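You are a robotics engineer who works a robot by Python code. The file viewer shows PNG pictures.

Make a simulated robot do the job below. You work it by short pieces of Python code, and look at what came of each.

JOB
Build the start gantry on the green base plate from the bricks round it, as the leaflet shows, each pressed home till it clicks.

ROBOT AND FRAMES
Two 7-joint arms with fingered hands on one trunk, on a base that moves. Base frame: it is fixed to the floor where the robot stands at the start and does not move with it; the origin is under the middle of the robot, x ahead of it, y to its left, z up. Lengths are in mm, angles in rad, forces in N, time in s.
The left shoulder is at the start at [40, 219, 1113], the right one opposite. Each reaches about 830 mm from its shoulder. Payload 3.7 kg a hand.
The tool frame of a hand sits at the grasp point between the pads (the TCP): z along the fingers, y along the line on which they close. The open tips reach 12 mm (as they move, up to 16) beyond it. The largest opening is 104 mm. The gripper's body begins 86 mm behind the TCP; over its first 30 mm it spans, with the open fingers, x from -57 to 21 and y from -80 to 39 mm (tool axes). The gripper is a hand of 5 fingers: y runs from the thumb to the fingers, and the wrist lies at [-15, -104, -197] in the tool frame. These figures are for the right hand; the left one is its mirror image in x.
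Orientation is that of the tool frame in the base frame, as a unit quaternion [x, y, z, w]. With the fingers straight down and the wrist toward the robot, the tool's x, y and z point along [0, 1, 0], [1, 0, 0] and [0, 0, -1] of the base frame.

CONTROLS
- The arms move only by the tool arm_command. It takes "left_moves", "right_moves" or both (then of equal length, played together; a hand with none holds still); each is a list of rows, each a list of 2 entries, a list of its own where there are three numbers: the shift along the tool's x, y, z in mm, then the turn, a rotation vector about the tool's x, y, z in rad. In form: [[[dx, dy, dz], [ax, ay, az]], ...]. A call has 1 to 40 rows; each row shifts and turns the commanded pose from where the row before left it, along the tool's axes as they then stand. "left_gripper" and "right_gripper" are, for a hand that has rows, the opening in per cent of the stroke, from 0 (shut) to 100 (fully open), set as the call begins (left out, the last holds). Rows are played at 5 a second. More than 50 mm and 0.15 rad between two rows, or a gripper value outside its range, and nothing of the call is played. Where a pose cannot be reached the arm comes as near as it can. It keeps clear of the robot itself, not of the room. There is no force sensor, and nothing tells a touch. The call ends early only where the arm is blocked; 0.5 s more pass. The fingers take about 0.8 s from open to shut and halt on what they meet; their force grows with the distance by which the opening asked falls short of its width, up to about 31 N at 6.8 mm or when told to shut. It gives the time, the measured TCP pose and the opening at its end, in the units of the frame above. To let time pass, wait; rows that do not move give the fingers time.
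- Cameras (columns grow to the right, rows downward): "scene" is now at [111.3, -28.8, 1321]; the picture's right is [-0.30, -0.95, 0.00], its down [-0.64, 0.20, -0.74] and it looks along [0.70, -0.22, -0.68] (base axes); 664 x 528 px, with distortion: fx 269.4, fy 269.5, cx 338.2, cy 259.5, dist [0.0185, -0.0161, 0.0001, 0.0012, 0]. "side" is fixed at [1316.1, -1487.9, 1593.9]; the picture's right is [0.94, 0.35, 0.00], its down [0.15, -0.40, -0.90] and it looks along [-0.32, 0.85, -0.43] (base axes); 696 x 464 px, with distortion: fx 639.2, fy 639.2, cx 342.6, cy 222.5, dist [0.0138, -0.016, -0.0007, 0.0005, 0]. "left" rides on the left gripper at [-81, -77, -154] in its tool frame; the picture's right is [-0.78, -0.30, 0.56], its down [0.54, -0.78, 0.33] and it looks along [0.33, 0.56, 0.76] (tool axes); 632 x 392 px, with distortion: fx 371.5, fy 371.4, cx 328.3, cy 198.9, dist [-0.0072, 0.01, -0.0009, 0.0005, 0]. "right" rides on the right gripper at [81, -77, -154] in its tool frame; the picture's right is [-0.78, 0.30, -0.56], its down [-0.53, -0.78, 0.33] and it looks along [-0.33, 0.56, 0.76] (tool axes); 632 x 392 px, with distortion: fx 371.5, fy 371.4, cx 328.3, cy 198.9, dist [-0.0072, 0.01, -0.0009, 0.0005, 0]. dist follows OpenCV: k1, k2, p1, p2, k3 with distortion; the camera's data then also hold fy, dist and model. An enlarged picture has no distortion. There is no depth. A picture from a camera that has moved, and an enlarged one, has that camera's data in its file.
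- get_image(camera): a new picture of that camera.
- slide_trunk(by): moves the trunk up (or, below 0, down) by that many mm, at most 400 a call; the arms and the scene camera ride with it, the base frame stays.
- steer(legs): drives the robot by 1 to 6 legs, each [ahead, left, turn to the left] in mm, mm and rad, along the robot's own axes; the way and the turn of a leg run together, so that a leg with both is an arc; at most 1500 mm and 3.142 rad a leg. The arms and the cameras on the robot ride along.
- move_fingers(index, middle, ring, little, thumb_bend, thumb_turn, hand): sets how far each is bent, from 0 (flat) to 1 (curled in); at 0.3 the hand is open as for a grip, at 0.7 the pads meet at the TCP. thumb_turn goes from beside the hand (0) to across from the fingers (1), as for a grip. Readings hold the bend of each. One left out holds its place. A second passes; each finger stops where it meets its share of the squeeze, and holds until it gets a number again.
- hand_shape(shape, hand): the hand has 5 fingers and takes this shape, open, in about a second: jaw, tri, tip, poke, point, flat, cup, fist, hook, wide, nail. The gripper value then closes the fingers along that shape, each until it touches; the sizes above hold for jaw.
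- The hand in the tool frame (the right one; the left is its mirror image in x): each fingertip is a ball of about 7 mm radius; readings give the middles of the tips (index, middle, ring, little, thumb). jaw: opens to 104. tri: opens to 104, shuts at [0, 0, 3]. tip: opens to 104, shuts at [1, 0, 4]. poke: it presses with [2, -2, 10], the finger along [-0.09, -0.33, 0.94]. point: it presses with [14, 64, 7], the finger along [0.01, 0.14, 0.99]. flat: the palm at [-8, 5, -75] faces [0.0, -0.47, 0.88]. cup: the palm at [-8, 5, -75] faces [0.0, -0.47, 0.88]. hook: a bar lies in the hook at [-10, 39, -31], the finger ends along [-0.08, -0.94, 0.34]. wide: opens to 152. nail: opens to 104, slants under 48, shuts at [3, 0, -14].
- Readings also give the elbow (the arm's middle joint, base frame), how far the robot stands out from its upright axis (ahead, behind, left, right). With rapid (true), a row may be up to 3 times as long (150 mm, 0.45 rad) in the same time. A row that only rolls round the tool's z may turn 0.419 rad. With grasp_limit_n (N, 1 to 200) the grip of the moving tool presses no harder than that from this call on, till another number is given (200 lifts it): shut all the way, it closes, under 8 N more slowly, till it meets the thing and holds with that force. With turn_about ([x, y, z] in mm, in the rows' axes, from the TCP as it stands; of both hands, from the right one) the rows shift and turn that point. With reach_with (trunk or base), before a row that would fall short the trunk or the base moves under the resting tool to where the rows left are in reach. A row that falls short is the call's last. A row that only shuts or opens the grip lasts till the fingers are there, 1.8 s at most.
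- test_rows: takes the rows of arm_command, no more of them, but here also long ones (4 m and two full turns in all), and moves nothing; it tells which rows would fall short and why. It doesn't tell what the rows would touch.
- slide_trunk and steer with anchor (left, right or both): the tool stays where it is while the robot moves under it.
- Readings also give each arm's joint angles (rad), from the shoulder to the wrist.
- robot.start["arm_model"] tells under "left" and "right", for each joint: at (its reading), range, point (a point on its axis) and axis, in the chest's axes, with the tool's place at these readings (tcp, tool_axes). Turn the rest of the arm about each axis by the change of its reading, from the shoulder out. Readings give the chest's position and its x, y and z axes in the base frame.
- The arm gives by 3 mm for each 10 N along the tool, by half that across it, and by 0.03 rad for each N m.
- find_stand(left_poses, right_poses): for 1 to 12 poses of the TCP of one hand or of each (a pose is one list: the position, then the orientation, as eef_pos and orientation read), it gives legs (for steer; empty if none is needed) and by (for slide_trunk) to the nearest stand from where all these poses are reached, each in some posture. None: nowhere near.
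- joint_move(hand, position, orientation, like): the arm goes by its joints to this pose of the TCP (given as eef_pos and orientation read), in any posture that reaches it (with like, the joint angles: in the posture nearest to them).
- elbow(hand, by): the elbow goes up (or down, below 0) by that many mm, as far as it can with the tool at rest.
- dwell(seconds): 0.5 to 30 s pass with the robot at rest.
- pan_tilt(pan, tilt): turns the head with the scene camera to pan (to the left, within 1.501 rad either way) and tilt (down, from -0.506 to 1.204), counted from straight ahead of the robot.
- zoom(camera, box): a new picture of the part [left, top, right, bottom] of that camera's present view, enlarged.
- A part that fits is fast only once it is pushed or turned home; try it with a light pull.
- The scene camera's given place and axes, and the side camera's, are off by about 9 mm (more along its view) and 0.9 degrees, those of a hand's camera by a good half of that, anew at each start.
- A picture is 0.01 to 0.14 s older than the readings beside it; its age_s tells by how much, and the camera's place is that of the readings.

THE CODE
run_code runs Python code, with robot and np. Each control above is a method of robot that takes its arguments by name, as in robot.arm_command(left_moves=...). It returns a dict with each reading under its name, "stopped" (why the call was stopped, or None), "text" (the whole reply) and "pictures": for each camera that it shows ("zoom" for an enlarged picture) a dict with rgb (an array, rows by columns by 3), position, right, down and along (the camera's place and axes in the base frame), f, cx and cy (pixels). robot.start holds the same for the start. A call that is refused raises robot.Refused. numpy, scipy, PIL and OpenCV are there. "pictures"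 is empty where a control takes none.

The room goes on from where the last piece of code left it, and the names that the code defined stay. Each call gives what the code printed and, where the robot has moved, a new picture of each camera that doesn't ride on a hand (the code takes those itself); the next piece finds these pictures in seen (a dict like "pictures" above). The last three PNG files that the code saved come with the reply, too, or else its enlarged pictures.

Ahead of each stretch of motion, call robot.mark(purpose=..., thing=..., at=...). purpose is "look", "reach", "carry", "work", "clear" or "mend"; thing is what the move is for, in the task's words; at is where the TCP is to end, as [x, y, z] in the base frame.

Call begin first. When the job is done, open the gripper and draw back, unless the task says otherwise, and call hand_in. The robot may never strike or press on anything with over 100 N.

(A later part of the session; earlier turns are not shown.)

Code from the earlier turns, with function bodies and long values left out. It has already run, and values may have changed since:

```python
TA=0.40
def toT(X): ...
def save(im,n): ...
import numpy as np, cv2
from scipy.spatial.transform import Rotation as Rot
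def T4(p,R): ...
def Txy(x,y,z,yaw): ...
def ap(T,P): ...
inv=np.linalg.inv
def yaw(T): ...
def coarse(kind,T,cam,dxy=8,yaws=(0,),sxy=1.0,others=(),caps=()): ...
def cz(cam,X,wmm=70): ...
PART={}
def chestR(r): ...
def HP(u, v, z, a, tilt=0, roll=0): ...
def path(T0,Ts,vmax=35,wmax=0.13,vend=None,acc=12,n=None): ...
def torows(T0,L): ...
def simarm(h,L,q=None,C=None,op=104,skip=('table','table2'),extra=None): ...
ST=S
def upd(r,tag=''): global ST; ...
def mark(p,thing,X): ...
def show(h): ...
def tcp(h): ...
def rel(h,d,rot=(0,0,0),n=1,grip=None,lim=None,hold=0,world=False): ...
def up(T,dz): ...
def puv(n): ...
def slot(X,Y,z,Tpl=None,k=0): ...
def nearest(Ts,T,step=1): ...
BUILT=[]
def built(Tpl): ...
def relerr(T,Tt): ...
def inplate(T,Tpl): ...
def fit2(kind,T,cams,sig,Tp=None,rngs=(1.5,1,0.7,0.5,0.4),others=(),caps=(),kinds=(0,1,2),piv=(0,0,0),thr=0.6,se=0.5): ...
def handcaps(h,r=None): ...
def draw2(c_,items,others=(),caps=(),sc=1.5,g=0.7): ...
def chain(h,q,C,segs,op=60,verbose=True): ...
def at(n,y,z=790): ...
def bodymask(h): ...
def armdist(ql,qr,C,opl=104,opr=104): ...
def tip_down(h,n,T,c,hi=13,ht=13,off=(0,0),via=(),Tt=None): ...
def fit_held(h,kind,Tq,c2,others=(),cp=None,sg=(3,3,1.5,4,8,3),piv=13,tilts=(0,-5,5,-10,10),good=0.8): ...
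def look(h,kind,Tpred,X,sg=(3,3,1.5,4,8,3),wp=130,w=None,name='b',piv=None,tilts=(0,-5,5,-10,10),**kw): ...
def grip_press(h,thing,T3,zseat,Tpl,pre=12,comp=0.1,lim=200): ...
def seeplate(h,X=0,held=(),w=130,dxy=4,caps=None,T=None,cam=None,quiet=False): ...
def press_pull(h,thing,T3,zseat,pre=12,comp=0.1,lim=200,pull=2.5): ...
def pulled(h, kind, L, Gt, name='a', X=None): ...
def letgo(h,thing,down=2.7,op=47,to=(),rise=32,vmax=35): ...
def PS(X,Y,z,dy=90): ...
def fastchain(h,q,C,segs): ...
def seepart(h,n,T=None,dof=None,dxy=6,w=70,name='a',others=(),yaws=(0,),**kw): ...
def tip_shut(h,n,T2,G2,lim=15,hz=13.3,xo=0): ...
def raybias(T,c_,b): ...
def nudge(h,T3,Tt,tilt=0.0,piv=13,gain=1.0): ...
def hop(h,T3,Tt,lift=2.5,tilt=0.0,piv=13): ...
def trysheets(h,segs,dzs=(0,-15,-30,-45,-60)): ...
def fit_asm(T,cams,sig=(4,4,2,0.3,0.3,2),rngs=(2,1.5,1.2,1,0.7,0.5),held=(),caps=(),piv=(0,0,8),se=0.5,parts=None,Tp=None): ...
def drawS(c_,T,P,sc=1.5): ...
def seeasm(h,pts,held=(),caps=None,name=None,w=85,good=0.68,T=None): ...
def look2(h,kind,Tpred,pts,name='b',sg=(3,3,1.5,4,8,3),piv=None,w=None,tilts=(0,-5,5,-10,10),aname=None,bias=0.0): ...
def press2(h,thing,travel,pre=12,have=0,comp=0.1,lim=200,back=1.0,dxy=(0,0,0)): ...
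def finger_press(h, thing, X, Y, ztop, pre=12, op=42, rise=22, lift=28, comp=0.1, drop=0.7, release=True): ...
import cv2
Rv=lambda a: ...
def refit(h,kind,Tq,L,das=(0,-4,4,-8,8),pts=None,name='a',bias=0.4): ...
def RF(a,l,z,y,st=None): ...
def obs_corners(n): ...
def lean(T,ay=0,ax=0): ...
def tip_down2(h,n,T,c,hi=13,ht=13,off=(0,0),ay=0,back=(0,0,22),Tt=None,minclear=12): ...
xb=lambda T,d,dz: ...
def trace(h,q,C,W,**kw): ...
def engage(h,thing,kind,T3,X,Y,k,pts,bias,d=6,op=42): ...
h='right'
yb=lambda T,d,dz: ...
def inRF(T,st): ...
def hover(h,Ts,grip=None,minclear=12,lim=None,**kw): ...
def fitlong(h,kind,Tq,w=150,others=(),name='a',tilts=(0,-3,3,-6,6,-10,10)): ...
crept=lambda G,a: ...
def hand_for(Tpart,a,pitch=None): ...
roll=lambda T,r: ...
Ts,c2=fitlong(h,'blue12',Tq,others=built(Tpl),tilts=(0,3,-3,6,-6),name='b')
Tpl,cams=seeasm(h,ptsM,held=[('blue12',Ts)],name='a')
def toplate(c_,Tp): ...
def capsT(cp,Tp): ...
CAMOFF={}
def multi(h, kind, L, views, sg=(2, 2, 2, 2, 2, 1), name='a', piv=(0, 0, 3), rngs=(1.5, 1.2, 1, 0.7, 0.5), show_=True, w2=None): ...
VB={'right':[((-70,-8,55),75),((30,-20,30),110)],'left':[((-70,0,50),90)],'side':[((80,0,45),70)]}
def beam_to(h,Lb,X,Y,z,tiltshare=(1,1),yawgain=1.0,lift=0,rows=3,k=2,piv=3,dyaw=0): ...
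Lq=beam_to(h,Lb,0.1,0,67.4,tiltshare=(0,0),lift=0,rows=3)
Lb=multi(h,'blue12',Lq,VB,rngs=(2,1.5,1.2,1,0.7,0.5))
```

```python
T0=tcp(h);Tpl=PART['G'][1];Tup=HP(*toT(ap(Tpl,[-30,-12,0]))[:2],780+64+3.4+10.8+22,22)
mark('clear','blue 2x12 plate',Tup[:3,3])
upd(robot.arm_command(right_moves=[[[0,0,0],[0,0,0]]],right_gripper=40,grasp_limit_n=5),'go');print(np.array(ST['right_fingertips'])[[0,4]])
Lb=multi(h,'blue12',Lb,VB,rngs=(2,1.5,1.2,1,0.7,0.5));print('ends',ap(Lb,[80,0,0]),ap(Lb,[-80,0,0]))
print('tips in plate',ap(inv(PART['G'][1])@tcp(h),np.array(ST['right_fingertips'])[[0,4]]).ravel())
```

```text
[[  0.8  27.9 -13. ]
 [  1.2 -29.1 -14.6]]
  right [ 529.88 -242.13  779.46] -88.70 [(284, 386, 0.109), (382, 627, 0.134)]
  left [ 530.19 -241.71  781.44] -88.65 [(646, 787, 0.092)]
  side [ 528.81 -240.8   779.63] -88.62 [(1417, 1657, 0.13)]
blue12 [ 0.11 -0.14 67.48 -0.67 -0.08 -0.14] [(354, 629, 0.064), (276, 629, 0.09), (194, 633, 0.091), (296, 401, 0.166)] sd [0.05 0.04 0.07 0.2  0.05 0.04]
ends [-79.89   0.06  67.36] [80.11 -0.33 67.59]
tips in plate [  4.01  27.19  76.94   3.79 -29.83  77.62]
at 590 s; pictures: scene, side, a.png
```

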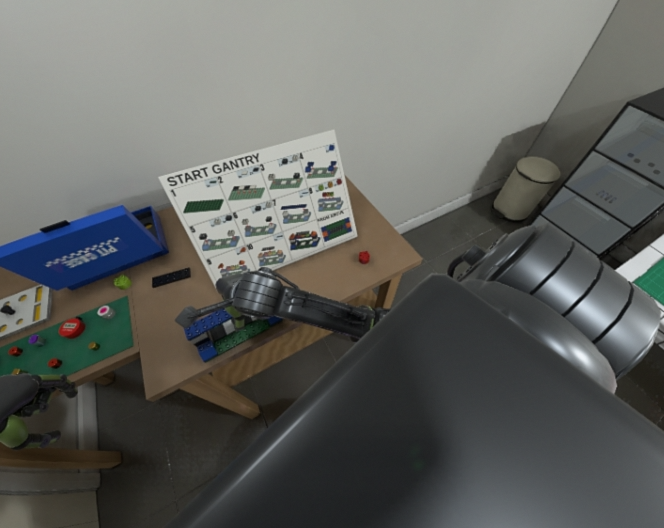

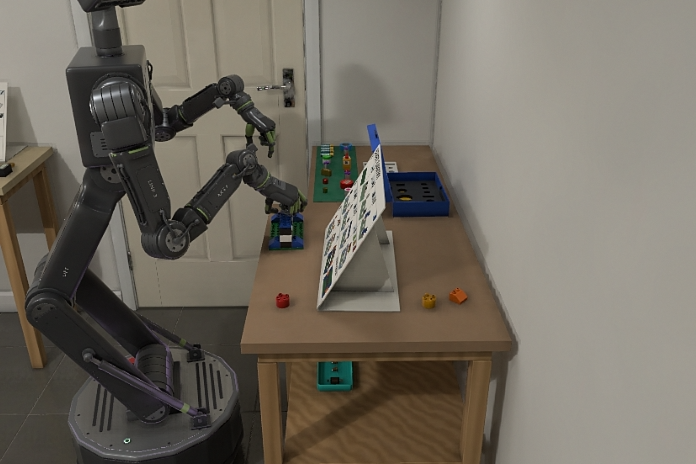

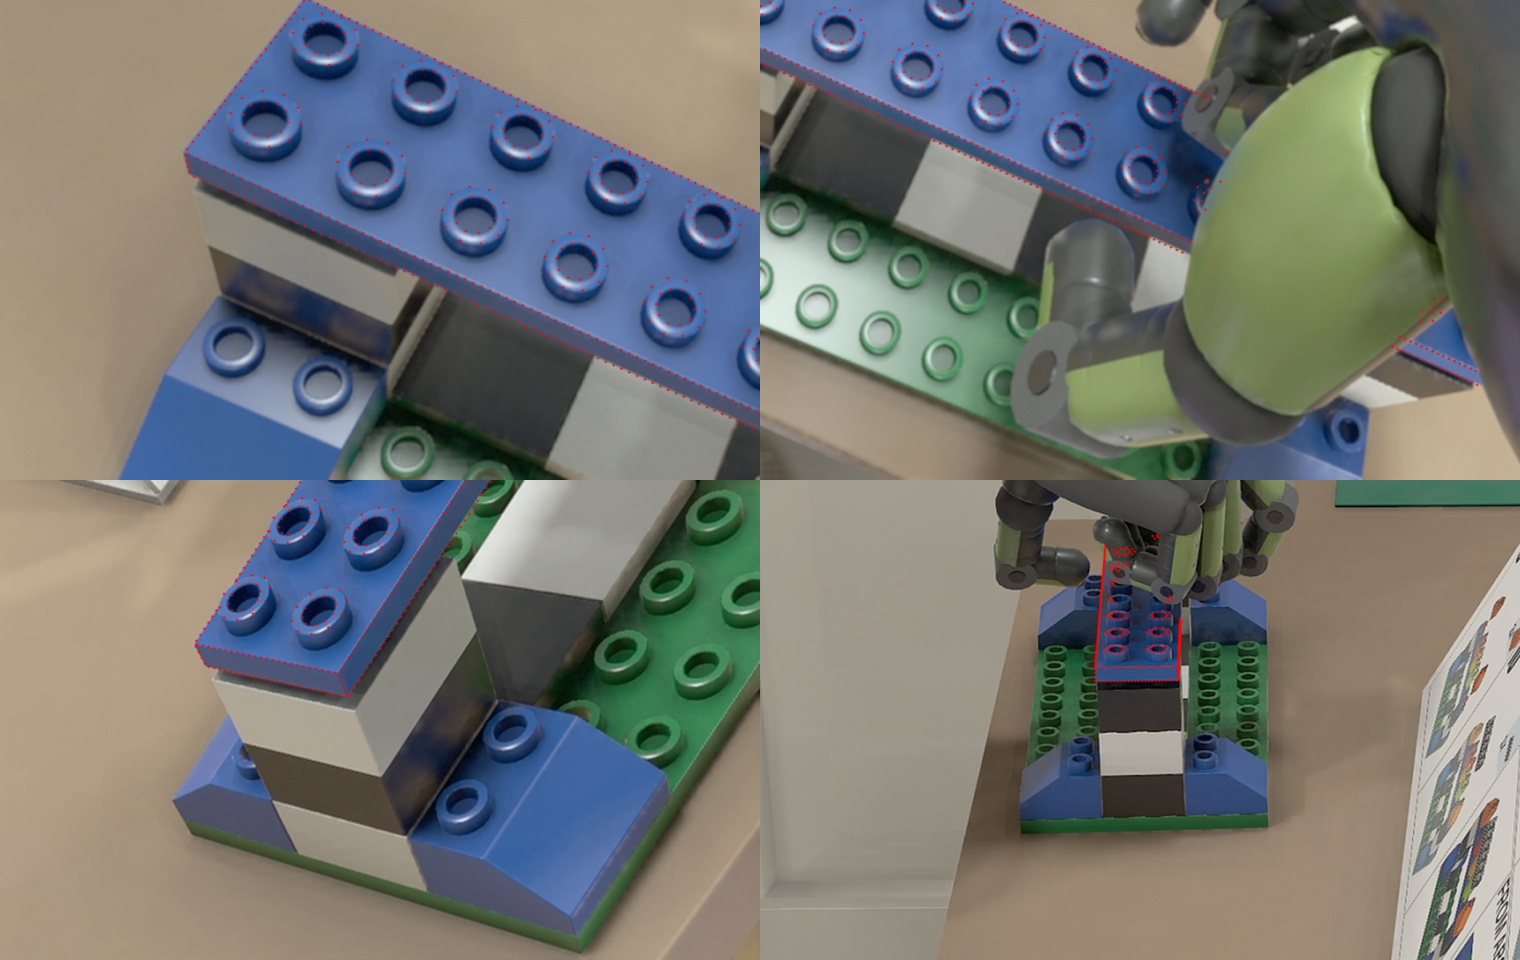

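```python
Tpl=PART['G'][1];T0=tcp(h);R=HP(0,0,0,32)[:3,:3]
Tup=T4(ap(Tpl,[-80,0,70.4+24])-R@[0.3,30,10.3],R)
mark('reach','blue 2x12 plate',up(Tup,-24)[:3,3])
W=[up(T0,18),Tup]
L=path(T0,W,vmax=30,acc=9);qq=np.array(ST['right_joint angles']);sa=simarm(h,L,op=44);print(sa,armdist(np.array(ST['left_joint angles']),sa['q'],chestR(ST),44,104))
print([ap(inv(Tpl)@T_,[[0.8,27.9,-13],[1.2,-29,-14.6]]).round().ravel().tolist() for T_ in L])
```

```text
{'q': array([ 0.44,  0.14, -0.84,  1.97,  0.1 , -1.59,  0.58]), 'err': np.float64(0.0), 'margin': np.float64(0.41), 'sw': -64, 'worst': [(79, 'leaf', 'fing', 0), (147, 'supL', 'fing', 1), (154, 'legFL', 'fing', 7)]} 100
[[4.0, 27.0, 86.0, 4.0, -30.0, 86.0], [1.0, 26.0, 102.0, 2.0, -31.0, 103.0], [-14.0, 22.0, 112.0, -8.0, -35.0, 112.0], [-31.0, 16.0, 116.0, -19.0, -40.0, 115.0], [-49.0, 10.0, 117.0, -30.0, -44.0, 117.0], [-64.0, 4.0, 118.0, -40.0, -48.0, 118.0], [-74.0, -0.0, 118.0, -47.0, -50.0, 119.0], [-79.0, -2.0, 118.0, -51.0, -51.0, 119.0]]
at 590 s; pictures: none, as the robot has not moved
```

```python
upd(robot.arm_command(right_moves=torows(T0,L)),'go');upd(robot.hand_shape(shape='tip',hand=h));show(h)
def press_at(h,thing,X,Y,ztop,yawd,pre=13,lift=22,comp=0.1,op=None,via=(),after=(),fy=29.7,slow=0):
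    Tpl=PART['G'][1];T0=tcp(h);R=HP(0,0,0,yawd)[:3,:3];s=1 if h=='right' else -1;tip=np.array([0.2*s,fy,10.5])
    at_=lambda z,dy=0:T4(ap(Tpl,[X,Y,z])-R@(tip+[0,dy,0]),R)
    Tb=at_(ztop+1.3-pre,comp*pre);mark('work',thing,at_(ztop)[:3,3])
    L=[T0]*slow+path(T0,list(via)+[at_(ztop+11),at_(ztop+4)],vmax=30 if via else 7,acc=7,vend=4)+path(at_(ztop+4),[Tb],vmax=4,acc=4)+[Tb]+path(Tb,[at_(ztop+2),at_(ztop+lift)]+list(after),vmax=16,acc=6)
    sa=simarm(h,L,op=44);print(len(L),sa['margin'],sa['worst'][:1]);assert sa['margin']>0.05 and sa['err']<2
    a={h+'_moves':torows(T0,L)}
    if op: a[h+'_gripper']=op;a['grasp_limit_n']=200
    upd(robot.arm_command(**a),'go');show(h);print(np.array(ST[h+'_fingertips'])[[0,4]].ravel())
VB={'right':[((-70,-8,55),75),((30,-20,30),110)],'left':[((-70,0,50),90)],'side':[((80,0,45),70)]}
Lb=multi(h,'blue12',Lb,VB,rngs=(1.5,1.2,1,0.7,0.5),name=None)
e=inplate(Lb,np.eye(4));assert abs(e[0])<0.6 and abs(e[1])<0.6 and e[2]<68
press_at(h,'blue 2x12 plate',-80,0,70.4,32,op=42,slow=1)
Lb=multi(h,'blue12',Txy(0,0,65.8,np.pi)@T4(np.zeros(3),Rot.from_euler('y',1.2,degrees=True).as_matrix()),VB,rngs=(2,1.5,1.2,1,0.7,0.5));print('ends',ap(Lb,[80,0,0]),ap(Lb,[-80,0,0]))
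```

```text
right tcp [ 501.68 -178.78  884.1 ] ypr [31.92  0.25  0.04] w 100.0 elbow [ 354.73 -504.79  956.8 ] q [ 0.52  0.2  -0.93  1.98  0.16 -1.6   0.69] chest [ 100.5  -284.6    12.13] 1222.0 t 592.6
  right [ 528.28 -241.71  779.67] -88.55 [(320, 424, 0.106), (334, 679, 0.179)]
  left [ 530.33 -241.88  781.41] -88.65 [(618, 792, 0.108)]
  side [ 528.44 -238.51  778.42] -88.60 [(1628, 1887, 0.121)]
blue12 [ 0.02 -0.21 67.7  -1.07 -0.04 -0.07] [(264, 707, 0.095), (166, 707, 0.143), (172, 598, 0.098), (735, 992, 0.16)] sd [0.06 0.05 0.05 0.2  0.05 0.04]
15 0.41 [(110, 'leaf', 'fing', 9)]
right tcp [ 505.34 -177.83  881.2 ] ypr [32.06 -0.18 -0.18] w 44.3 elbow [ 355.01 -504.9   955.3 ] q [ 0.51  0.2  -0.93  1.97  0.15 -1.58  0.68] chest [ 100.37 -284.66   12.13] 1222.0 t 596.9
[ -0.3  29.    3.9  -0.8 -30.    2.9]
  right [ 530.03 -241.07  778.22] -89.36 [(284, 377, 0.087), (435, 677, 0.136)]
  left [ 531.33 -241.22  781.44] -89.29 [(561, 732, 0.11)]
  side [ 529.76 -239.59  779.21] -89.19 [(1596, 1866, 0.121)]
blue12 [ 0.07  0.23 66.42 -0.32 -1.33  0.08] [(245, 655, 0.071), (194, 655, 0.106), (103, 483, 0.181), (762, 988, 0.167)] sd [0.05 0.05 0.05 0.22 0.05 0.05]
ends [-79.91   0.11  64.56] [80.05  0.36 68.28]
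at 597 s; pictures: scene, side, a.png
```

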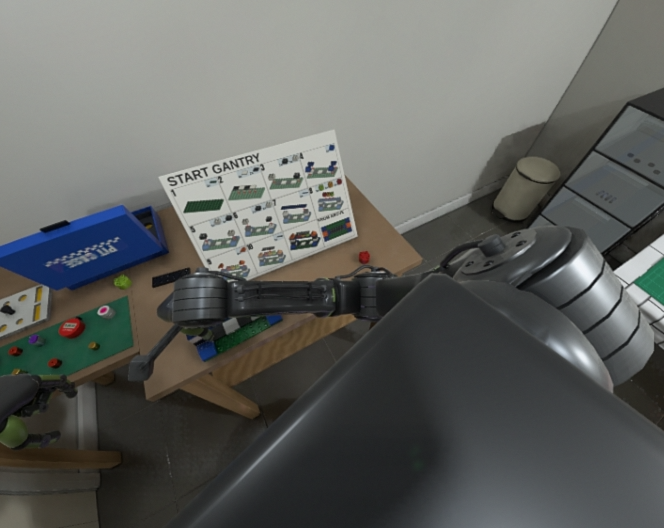

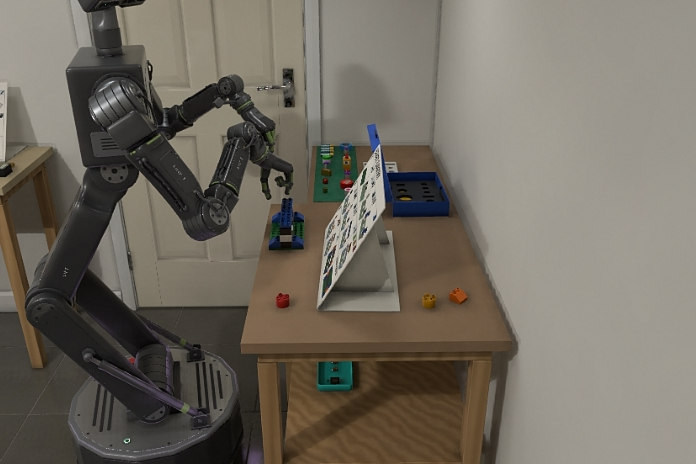

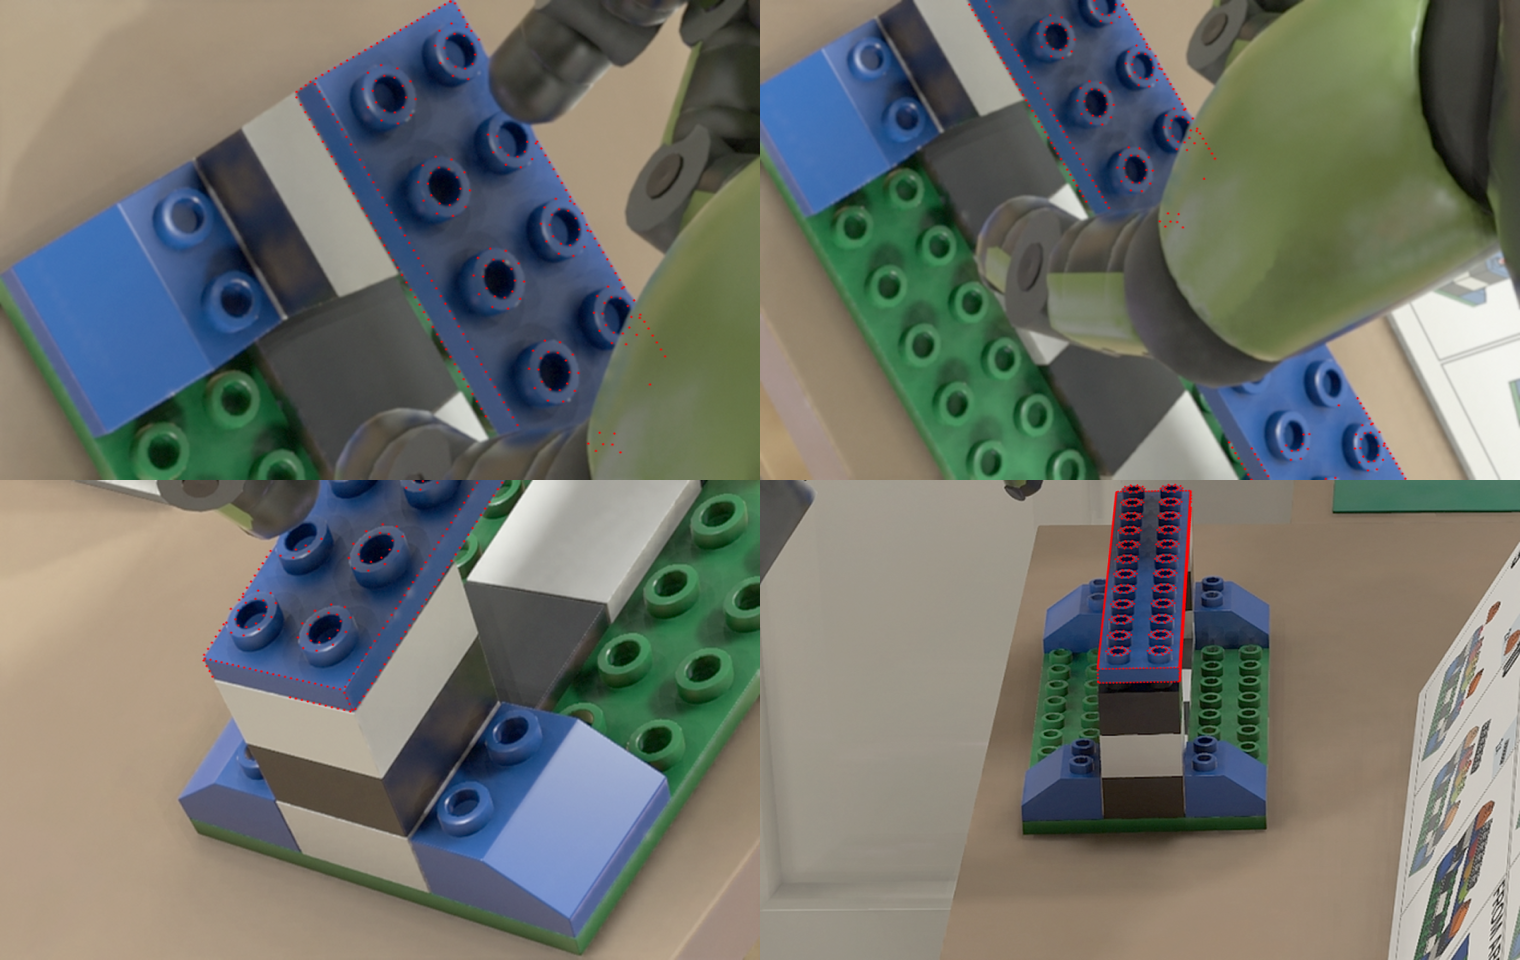

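```python
Tv=T4(ap(PART['G'][1],[60,0,70.4+20])-HP(0,0,0,20)[:3,:3]@[0.2,29.7,10.5],HP(0,0,0,20)[:3,:3])
press_at(h,'blue 2x12 plate',80,0,70.4,18,via=[Tv])
VB2={'right':[((70,-8,55),75),((-30,-15,40),110)],'left':[((-70,0,50),90)],'side':[((80,0,45),70)]}
Lb=multi(h,'blue12',Txy(0,0,64.3,np.pi),VB2,rngs=(2,1.5,1.2,1,0.7,0.5));print('ends',ap(Lb,[80,0,0]),ap(Lb,[-80,0,0]))
```

```text
20 0.23 [(104, 'leaf', 'fing', 14)]
right tcp [ 504.47 -332.17  882.7 ] ypr [18.31  0.1  -0.05] w 42.7 elbow [ 312.75 -630.02  965.2 ] q [ 0.3   0.57 -0.71  2.29  0.21 -1.6   0.8 ] chest [ 100.21 -285.56   12.13] 1222.0 t 601.2
[ -0.4  30.3   3.9  -0.8 -30.    2.9]
  right [ 529.04 -240.63  780.7 ] -89.07 [(231, 471, 0.126), (298, 831, 0.185)]
  left [ 531.83 -241.75  781.41] -89.03 [(605, 738, 0.097)]
  side [ 529.74 -230.15  778.02] -88.88 [(1022, 1791, 0.207)]
blue12 [ 0.22  0.13 63.76 -0.13  0.09 -0.13] [(144, 912, 0.129), (213, 912, 0.182), (172, 880, 0.038), (264, 482, 0.201)] sd [0.05 0.06 0.08 0.26 0.06 0.05]
ends [-79.78   0.31  63.88] [80.22 -0.06 63.64]
at 601 s; pictures: scene, side, a.png
```

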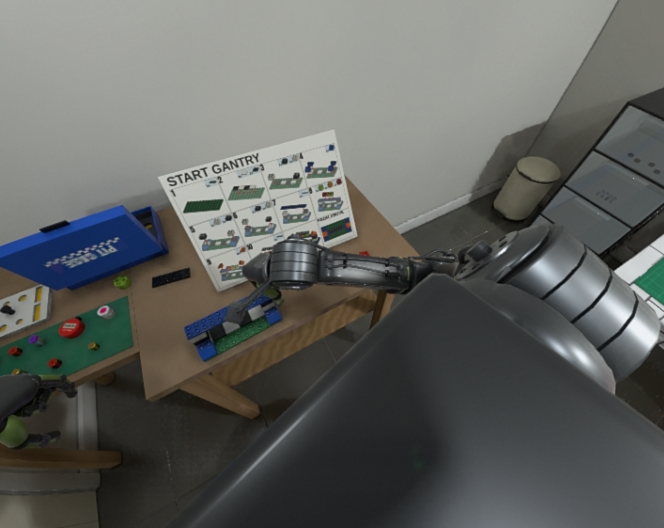

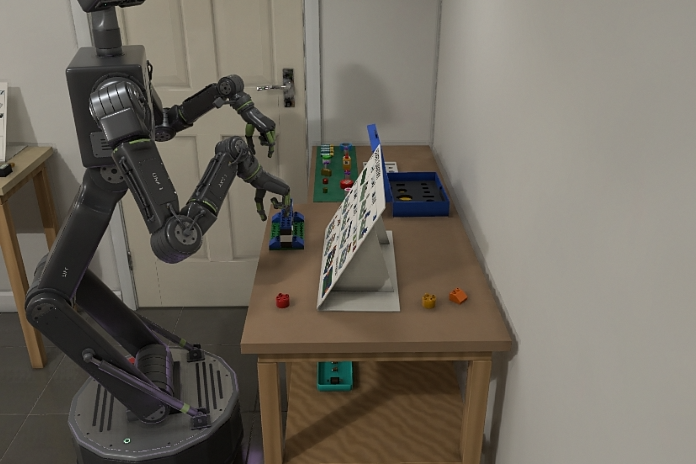

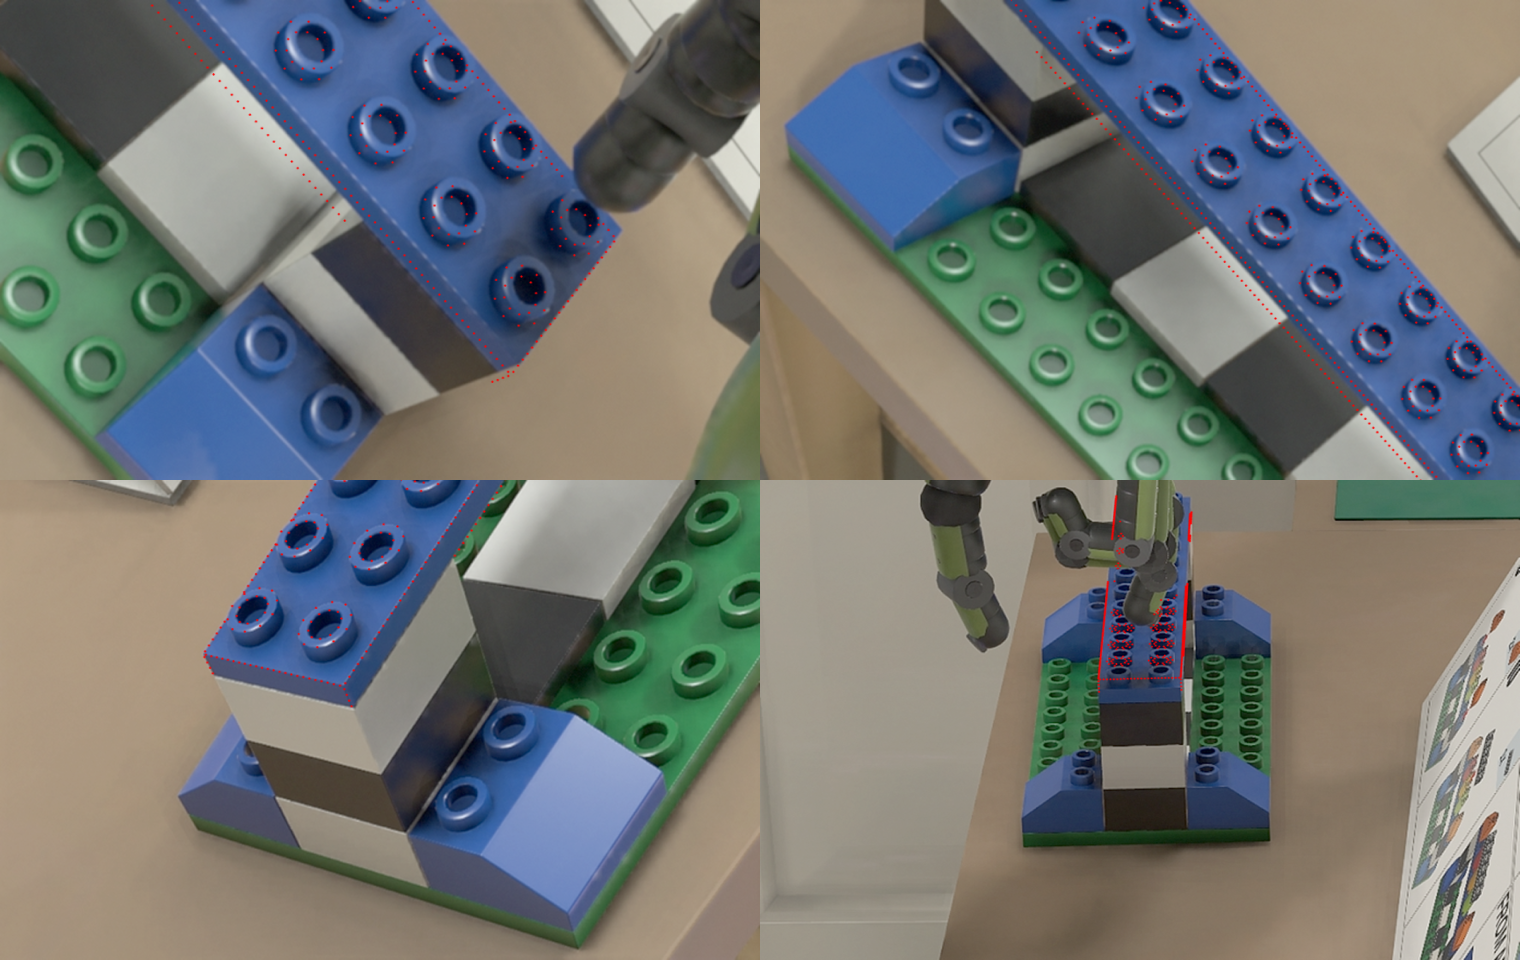

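```python
Tpl,cams=seeasm(h,[(70,-8,55),(0,-25,10)],held=[('blue12',slot(0,0,64,k=2))],name='b',good=0.72);PART['G'][1]=Tpl
CAMOFF.clear()
Lb=multi(h,'blue12',Txy(0,0,64.1,np.pi),VB2,rngs=(1.5,1.2,1,0.7,0.5));print('ends',ap(Lb,[80,0,0]),ap(Lb,[-80,0,0]))
```

```text
asm right [ 530.92 -240.54  780.38] yaw -88.93 tilt [-0.14 -0.02] [(463, 580, 0.087), (563, 724, 0.083)] sd [0.11 0.18 0.28 0.06]
  right [ 530.87 -240.55  780.61] -88.95 [(380, 470, 0.081), (640, 830, 0.098)]
  left [ 531.82 -241.76  781.37] -89.03 [(584, 735, 0.101)]
  side [ 529.93 -238.37  778.38] -88.92 [(1618, 1821, 0.115)]
blue12 [ 0.01  0.02 64.2  -0.3   0.01 -0.  ] [(264, 945, 0.054), (438, 945, 0.084), (211, 943, 0.062), (338, 515, 0.168)] sd [0.04 0.05 0.06 0.17 0.05 0.04]
ends [-79.99   0.03  64.21] [80.01  0.02 64.18]
at 601 s; pictures: b.png, a.png
```

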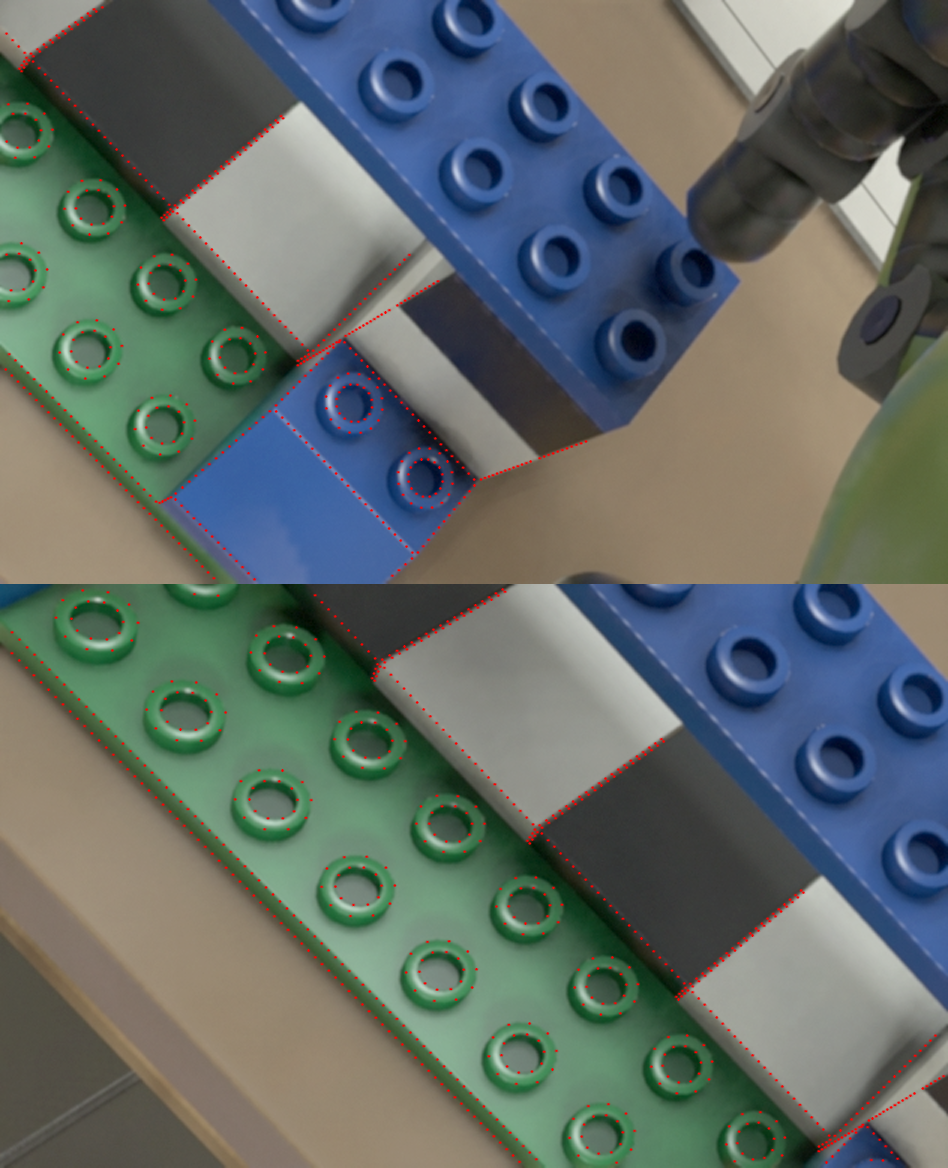

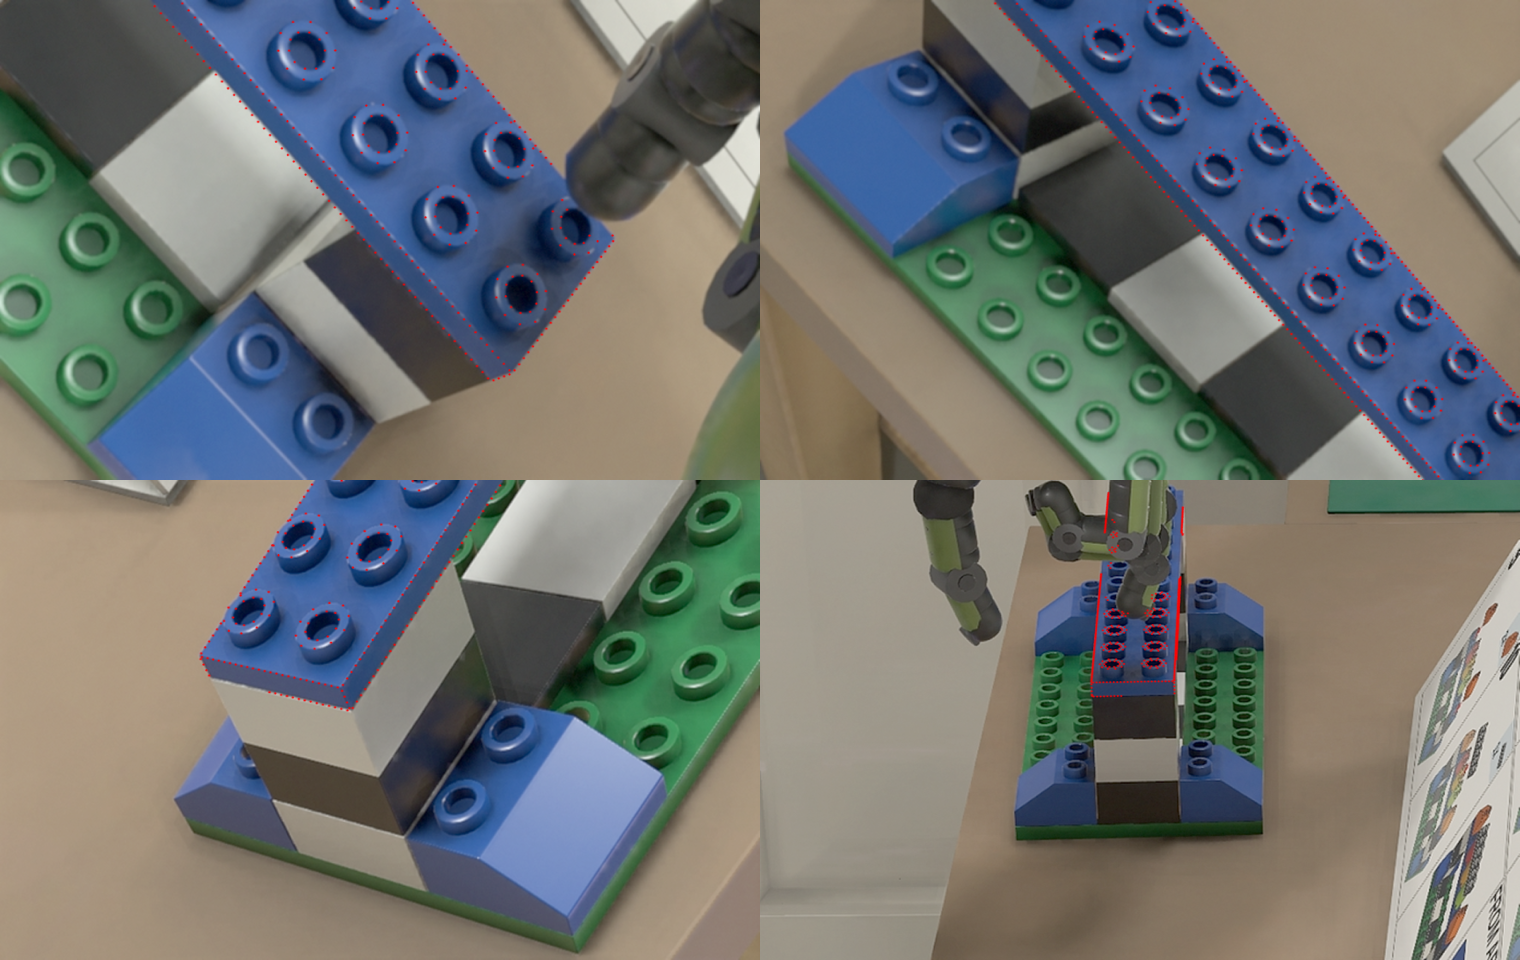

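```python
BUILT.append(('B12',Txy(0,0,64.0,np.pi)))
Tr=at('red',0,797);Hr=up(Tr,34)
mark('reach','red round brick',Tr[:3,3])
hover(h,[HP(520,-470,878,2),Hr],grip=45,vmax=40,minclear=20)
T,c,G=seepart(h,'red',name='a',yaws=(0,-8,8,-16,16))
```

```text
sim 10 {'q': array([-0.41,  1.09, -0.03,  2.12,  0.35, -1.13,  1.18]), 'err': np.float64(0.0), 'margin': np.float64(0.17), 'sw': -9, 'worst': [(46, 'leaf', 'fing', 9), (104, 'legFR', 'fing', 9), (135, 'supR', 'fing', 7)]}
right tcp [ 537.71 -614.61  829.2 ] ypr [-16.76  -0.4   -0.1 ] w 45.6 elbow [ 203.7  -773.16 1075.  ] q [-0.41  1.06 -0.02  2.13  0.33 -1.14  1.16] chest [  99.56 -287.35   12.13] 1221.0 t 604.2
red right [ 536.09 -613.64  779.08] yaw -16.55 [(195, 221, 0.073)] tips in part [ 31.26  -0.19  46.95 -31.45   0.07  47.97]
at 604 s; pictures: scene, side, a.png
```

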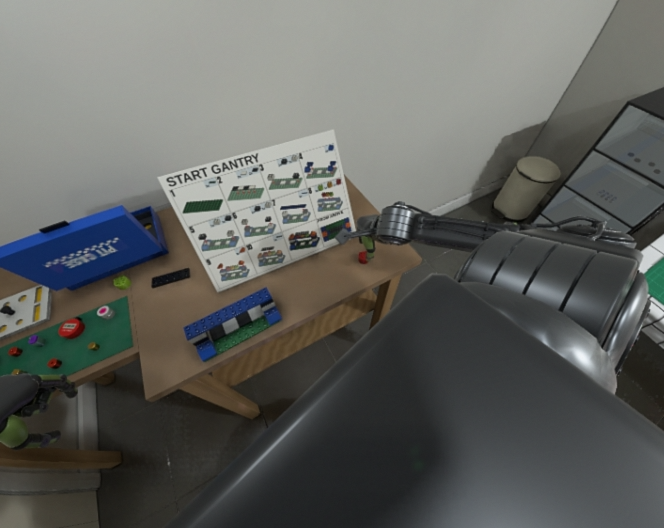

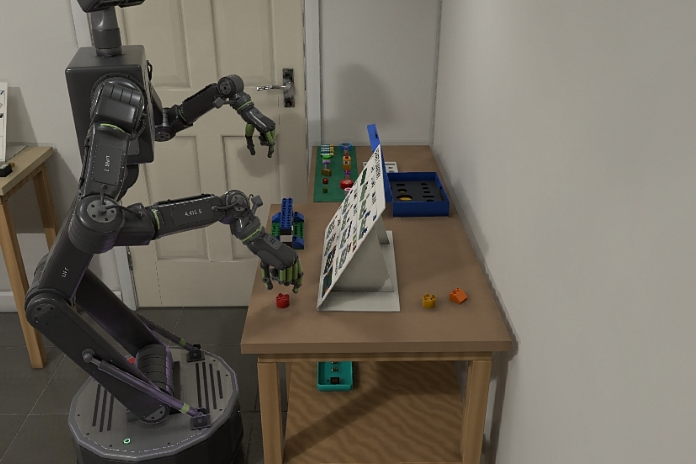

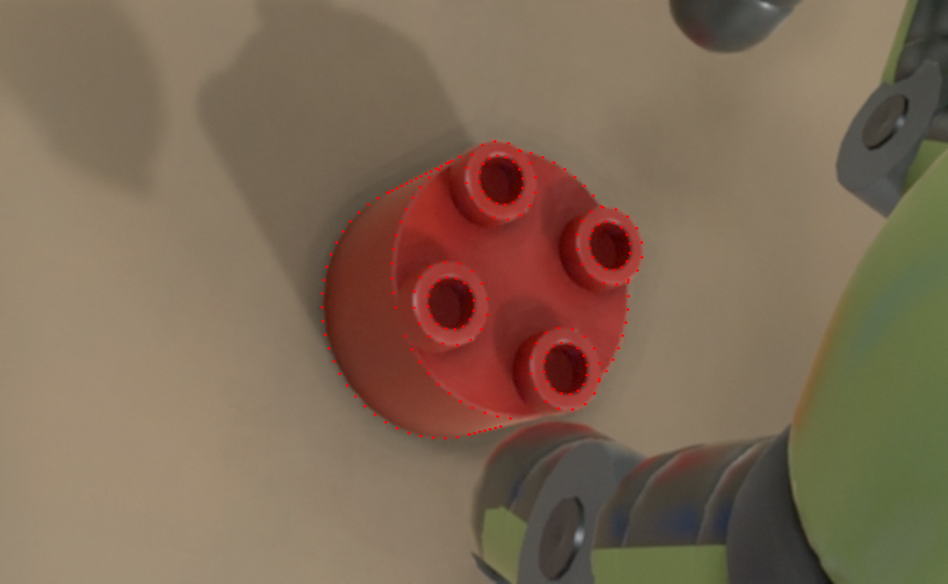

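```python
T2,c2,G2=tip_down2(h,'red',T,c,hi=12,ht=12,minclear=15)
f=ap(inv(G2),np.array(ST[h+'_fingertips'])[[0,4]]);m=f.mean(0);print(m)
assert abs(m[0])<4 and abs(m[1])<4
def shut_fine(h,n,T2,G2,lim=12,hz=12,tol=0.7):
    f=ap(inv(G2),np.array(ST[h+'_fingertips'])[[0,4]]);m=f.mean(0);e=np.array([0,0,hz])-m
    if np.abs(e[:2]).max()<tol and abs(e[2])<1.5: rel(h,[0,0,0],grip=0,lim=lim,hold=0)
    else: rel(h,T2[:3,:3]@e,world=True,grip=0,lim=lim,hold=3)
    PART[n][1]=T2;print('corr',e,'w',ST[h+'_gripper_width'],np.array(ST[h+'_fingertips'])[[0,4]].ravel())
    return seepart(h,n,dxy=3,w=70,yaws=(0,-5,5))
T3,c3,Gp=shut_fine(h,'red',T2,G2)
Gs=inv(tcp(h))@T3
```

```text
5 {'q': array([-0.38,  0.99, -0.1 ,  2.04,  0.23, -1.06,  1.16]), 'err': np.float64(0.0), 'margin': np.float64(0.4), 'sw': -12, 'worst': [(35, 'leaf', 'fing', 4), (71, 'legFR', 'fing', 4), (144, 'supR', 'fing', 0)]}
right tcp [ 536.14 -613.95  792.5 ] ypr [-16.84  -0.79  -0.37] w 45.6 elbow [ 195.63 -761.17 1052.4 ] q [-0.38  1.   -0.1   2.05  0.23 -1.07  1.17] chest [  98.53 -286.7    12.13] 1221.7 t 605.5
red right [ 535.71 -614.01  779.67] yaw -16.62 [(201, 229, 0.079)] tips in part [ 28.68  -0.66  11.64 -34.03  -0.33  12.23]
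[-2.67 -0.49 11.93]
corr [2.67 0.49 0.07] w 26.4 [  1.2  17.8   4.5   0.6 -23.2   2.7]
red right [ 537.61 -614.18  780.05] yaw -16.36 [(153, 192, 0.078)] tips in part [ 18.66   1.13  10.34 -22.36   0.81  11.63]
at 607 s; pictures: scene, side, a.png
```

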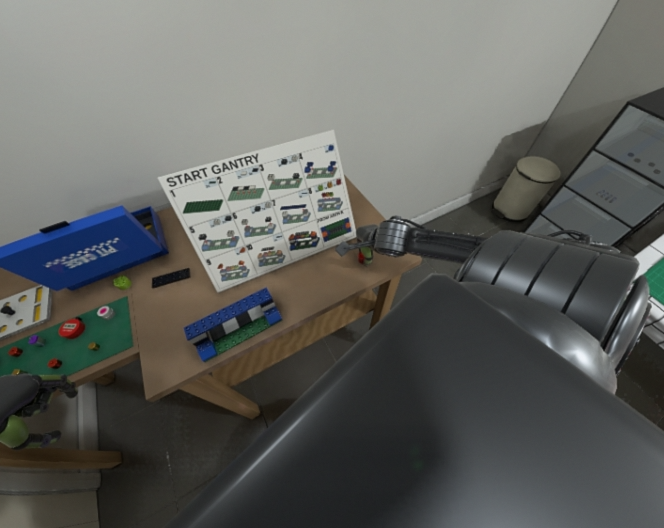

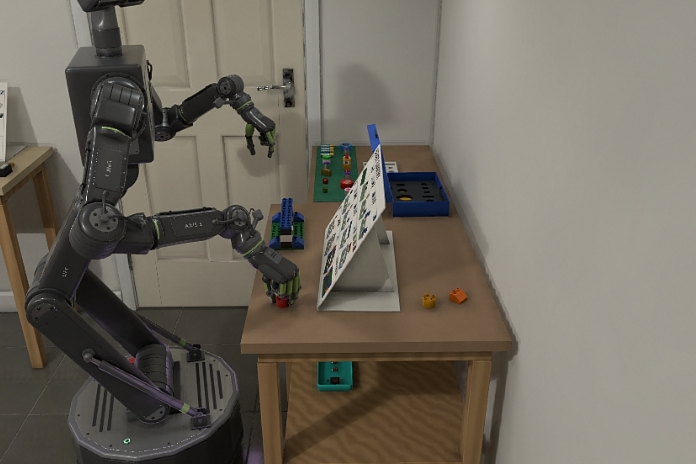

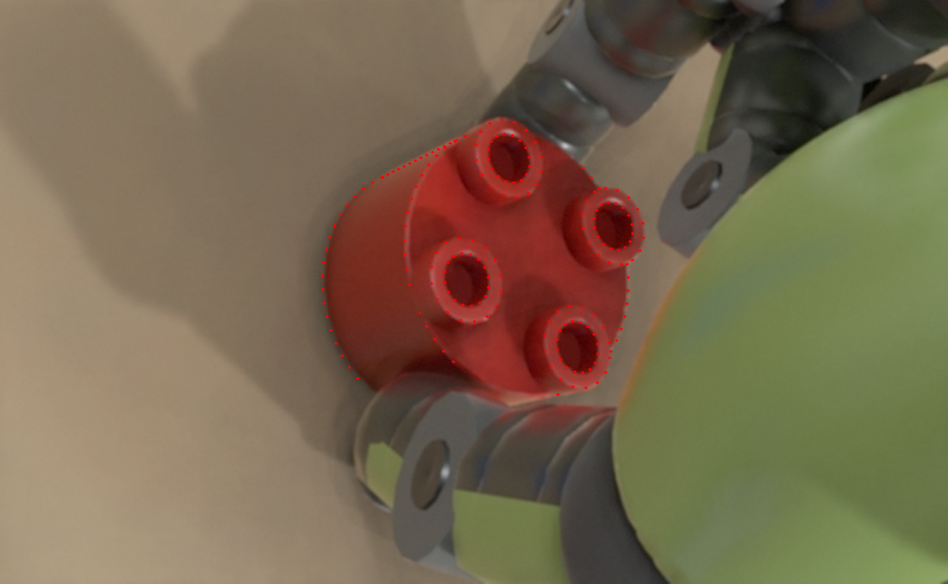

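```python
T0=tcp(h);Th=slot(-32,0,70.4+13,k=1)@inv(Gs)
W=[up(T0,18),HP(558,-560,850,-8),HP(562,-440,885,3),HP(545,-320,892,3),up(Th,8),Th]
trysheets(h,[('in',W)],dzs=(0,));qf=chain(h,np.array(ST['right_joint angles']),chestR(ST),[('in',W)],op=35);print('arms',armdist(np.array(ST['left_joint angles']),qf,chestR(ST),44,35))
```

```text
0 sw -12 [('in', 'J6', 0.17, 'j6', 1.09, 'sw', -59)]
in       14 [ 0.53  0.14 -0.94  1.89 -0.09 -1.81  1.09] err 0.1 mg 0.17 sw -59 [(43, 'leaf', 'fing', 0), (82, 'legFR', 'fing', 0)]
arms 95
at 607 s; pictures: none, as the robot has not moved
```

```python
mark('carry','red round brick',up(Th,-13)[:3,3])
hover(h,W,vmax=42,acc=10,minclear=25)
def look3(h,kind,Tq,X,views,bias=0.3,first=True,name='a',sg=(2,2,2,3,3,3)):
    pts=[(X,-10,62),(X,-30,10)]
    T2,Tpl,c2=look2(h,kind,Tq,pts,name=None,bias=bias)
    L=multi(h,kind,inv(Tpl)@T2,views,sg=sg,name=name,piv=(0,0,11),rngs=(1.5,1.2,1,0.7,0.5))
    return PART['G'][1]@L,PART['G'][1],L
VR=lambda X:{'right':[((X,-3,80),55),((X,-20,45),100)],'left':[((X-20,0,70),90)],'side':[((X+40,0,70),70)]}
T2,Tpl,L2=look3(h,'round',tcp(h)@Gs,-32,VR(-32))
```

```text
sim 15 {'q': array([ 0.53,  0.14, -0.94,  1.89, -0.09, -1.81,  1.09]), 'err': np.float64(0.0), 'margin': np.float64(0.17), 'sw': -59, 'worst': [(31, 'leaf', 'fing', 0), (79, 'legFR', 'fing', 0), (109, 'supR', 'fing', 3)]}
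right tcp [ 529.96 -209.73  879.6 ] ypr [ 0.85 -0.79 -0.17] w 25.9 elbow [ 351.45 -484.29  951.4 ] q [ 0.52  0.14 -0.94  1.92 -0.1  -1.82  1.09] chest [  99.81 -284.2    12.13] 1221.5 t 611.0
asm right [ 531.09 -242.48  779.53] yaw -89.01 tilt [-0.02 -0.27] [(670, 910, 0.105), (641, 939, 0.12)] sd [0.05 0.08 0.18 0.04]
round [(179, 194, 0.067)] in plate [-33.49  -0.77  85.93   0.15   1.03  -0.99] tips in plate [-33.1  18.9  97.2 -33.2 -23.1  97.6]
  right [ 531.14 -242.5   779.37] -89.01 [(240, 286, 0.067), (796, 1211, 0.128)]
  left [ 531.58 -241.73  781.57] -89.04 [(762, 955, 0.093)]
  side [ 530.32 -241.81  780.01] -88.94 [(2065, 2496, 0.144)]
numpy/_core/fromnumeric.py:3860: RuntimeWarning: Mean of empty slice.
  return _methods._mean(a, axis=axis, dtype=dtype,
numpy/_core/_methods.py:144: RuntimeWarning: invalid value encountered in scalar divide
  ret = ret.dtype.type(ret / rcount)
round [-33.81  -1.25  86.65   0.06   0.96  -1.06] [(184, 194, 0.062), (149, 194, 0.107), (0, 168, nan), (91, 118, 0.155)] sd [0.11 0.1  0.12 0.31 0.35 0.32]
at 611 s; pictures: scene, side, a.png
```

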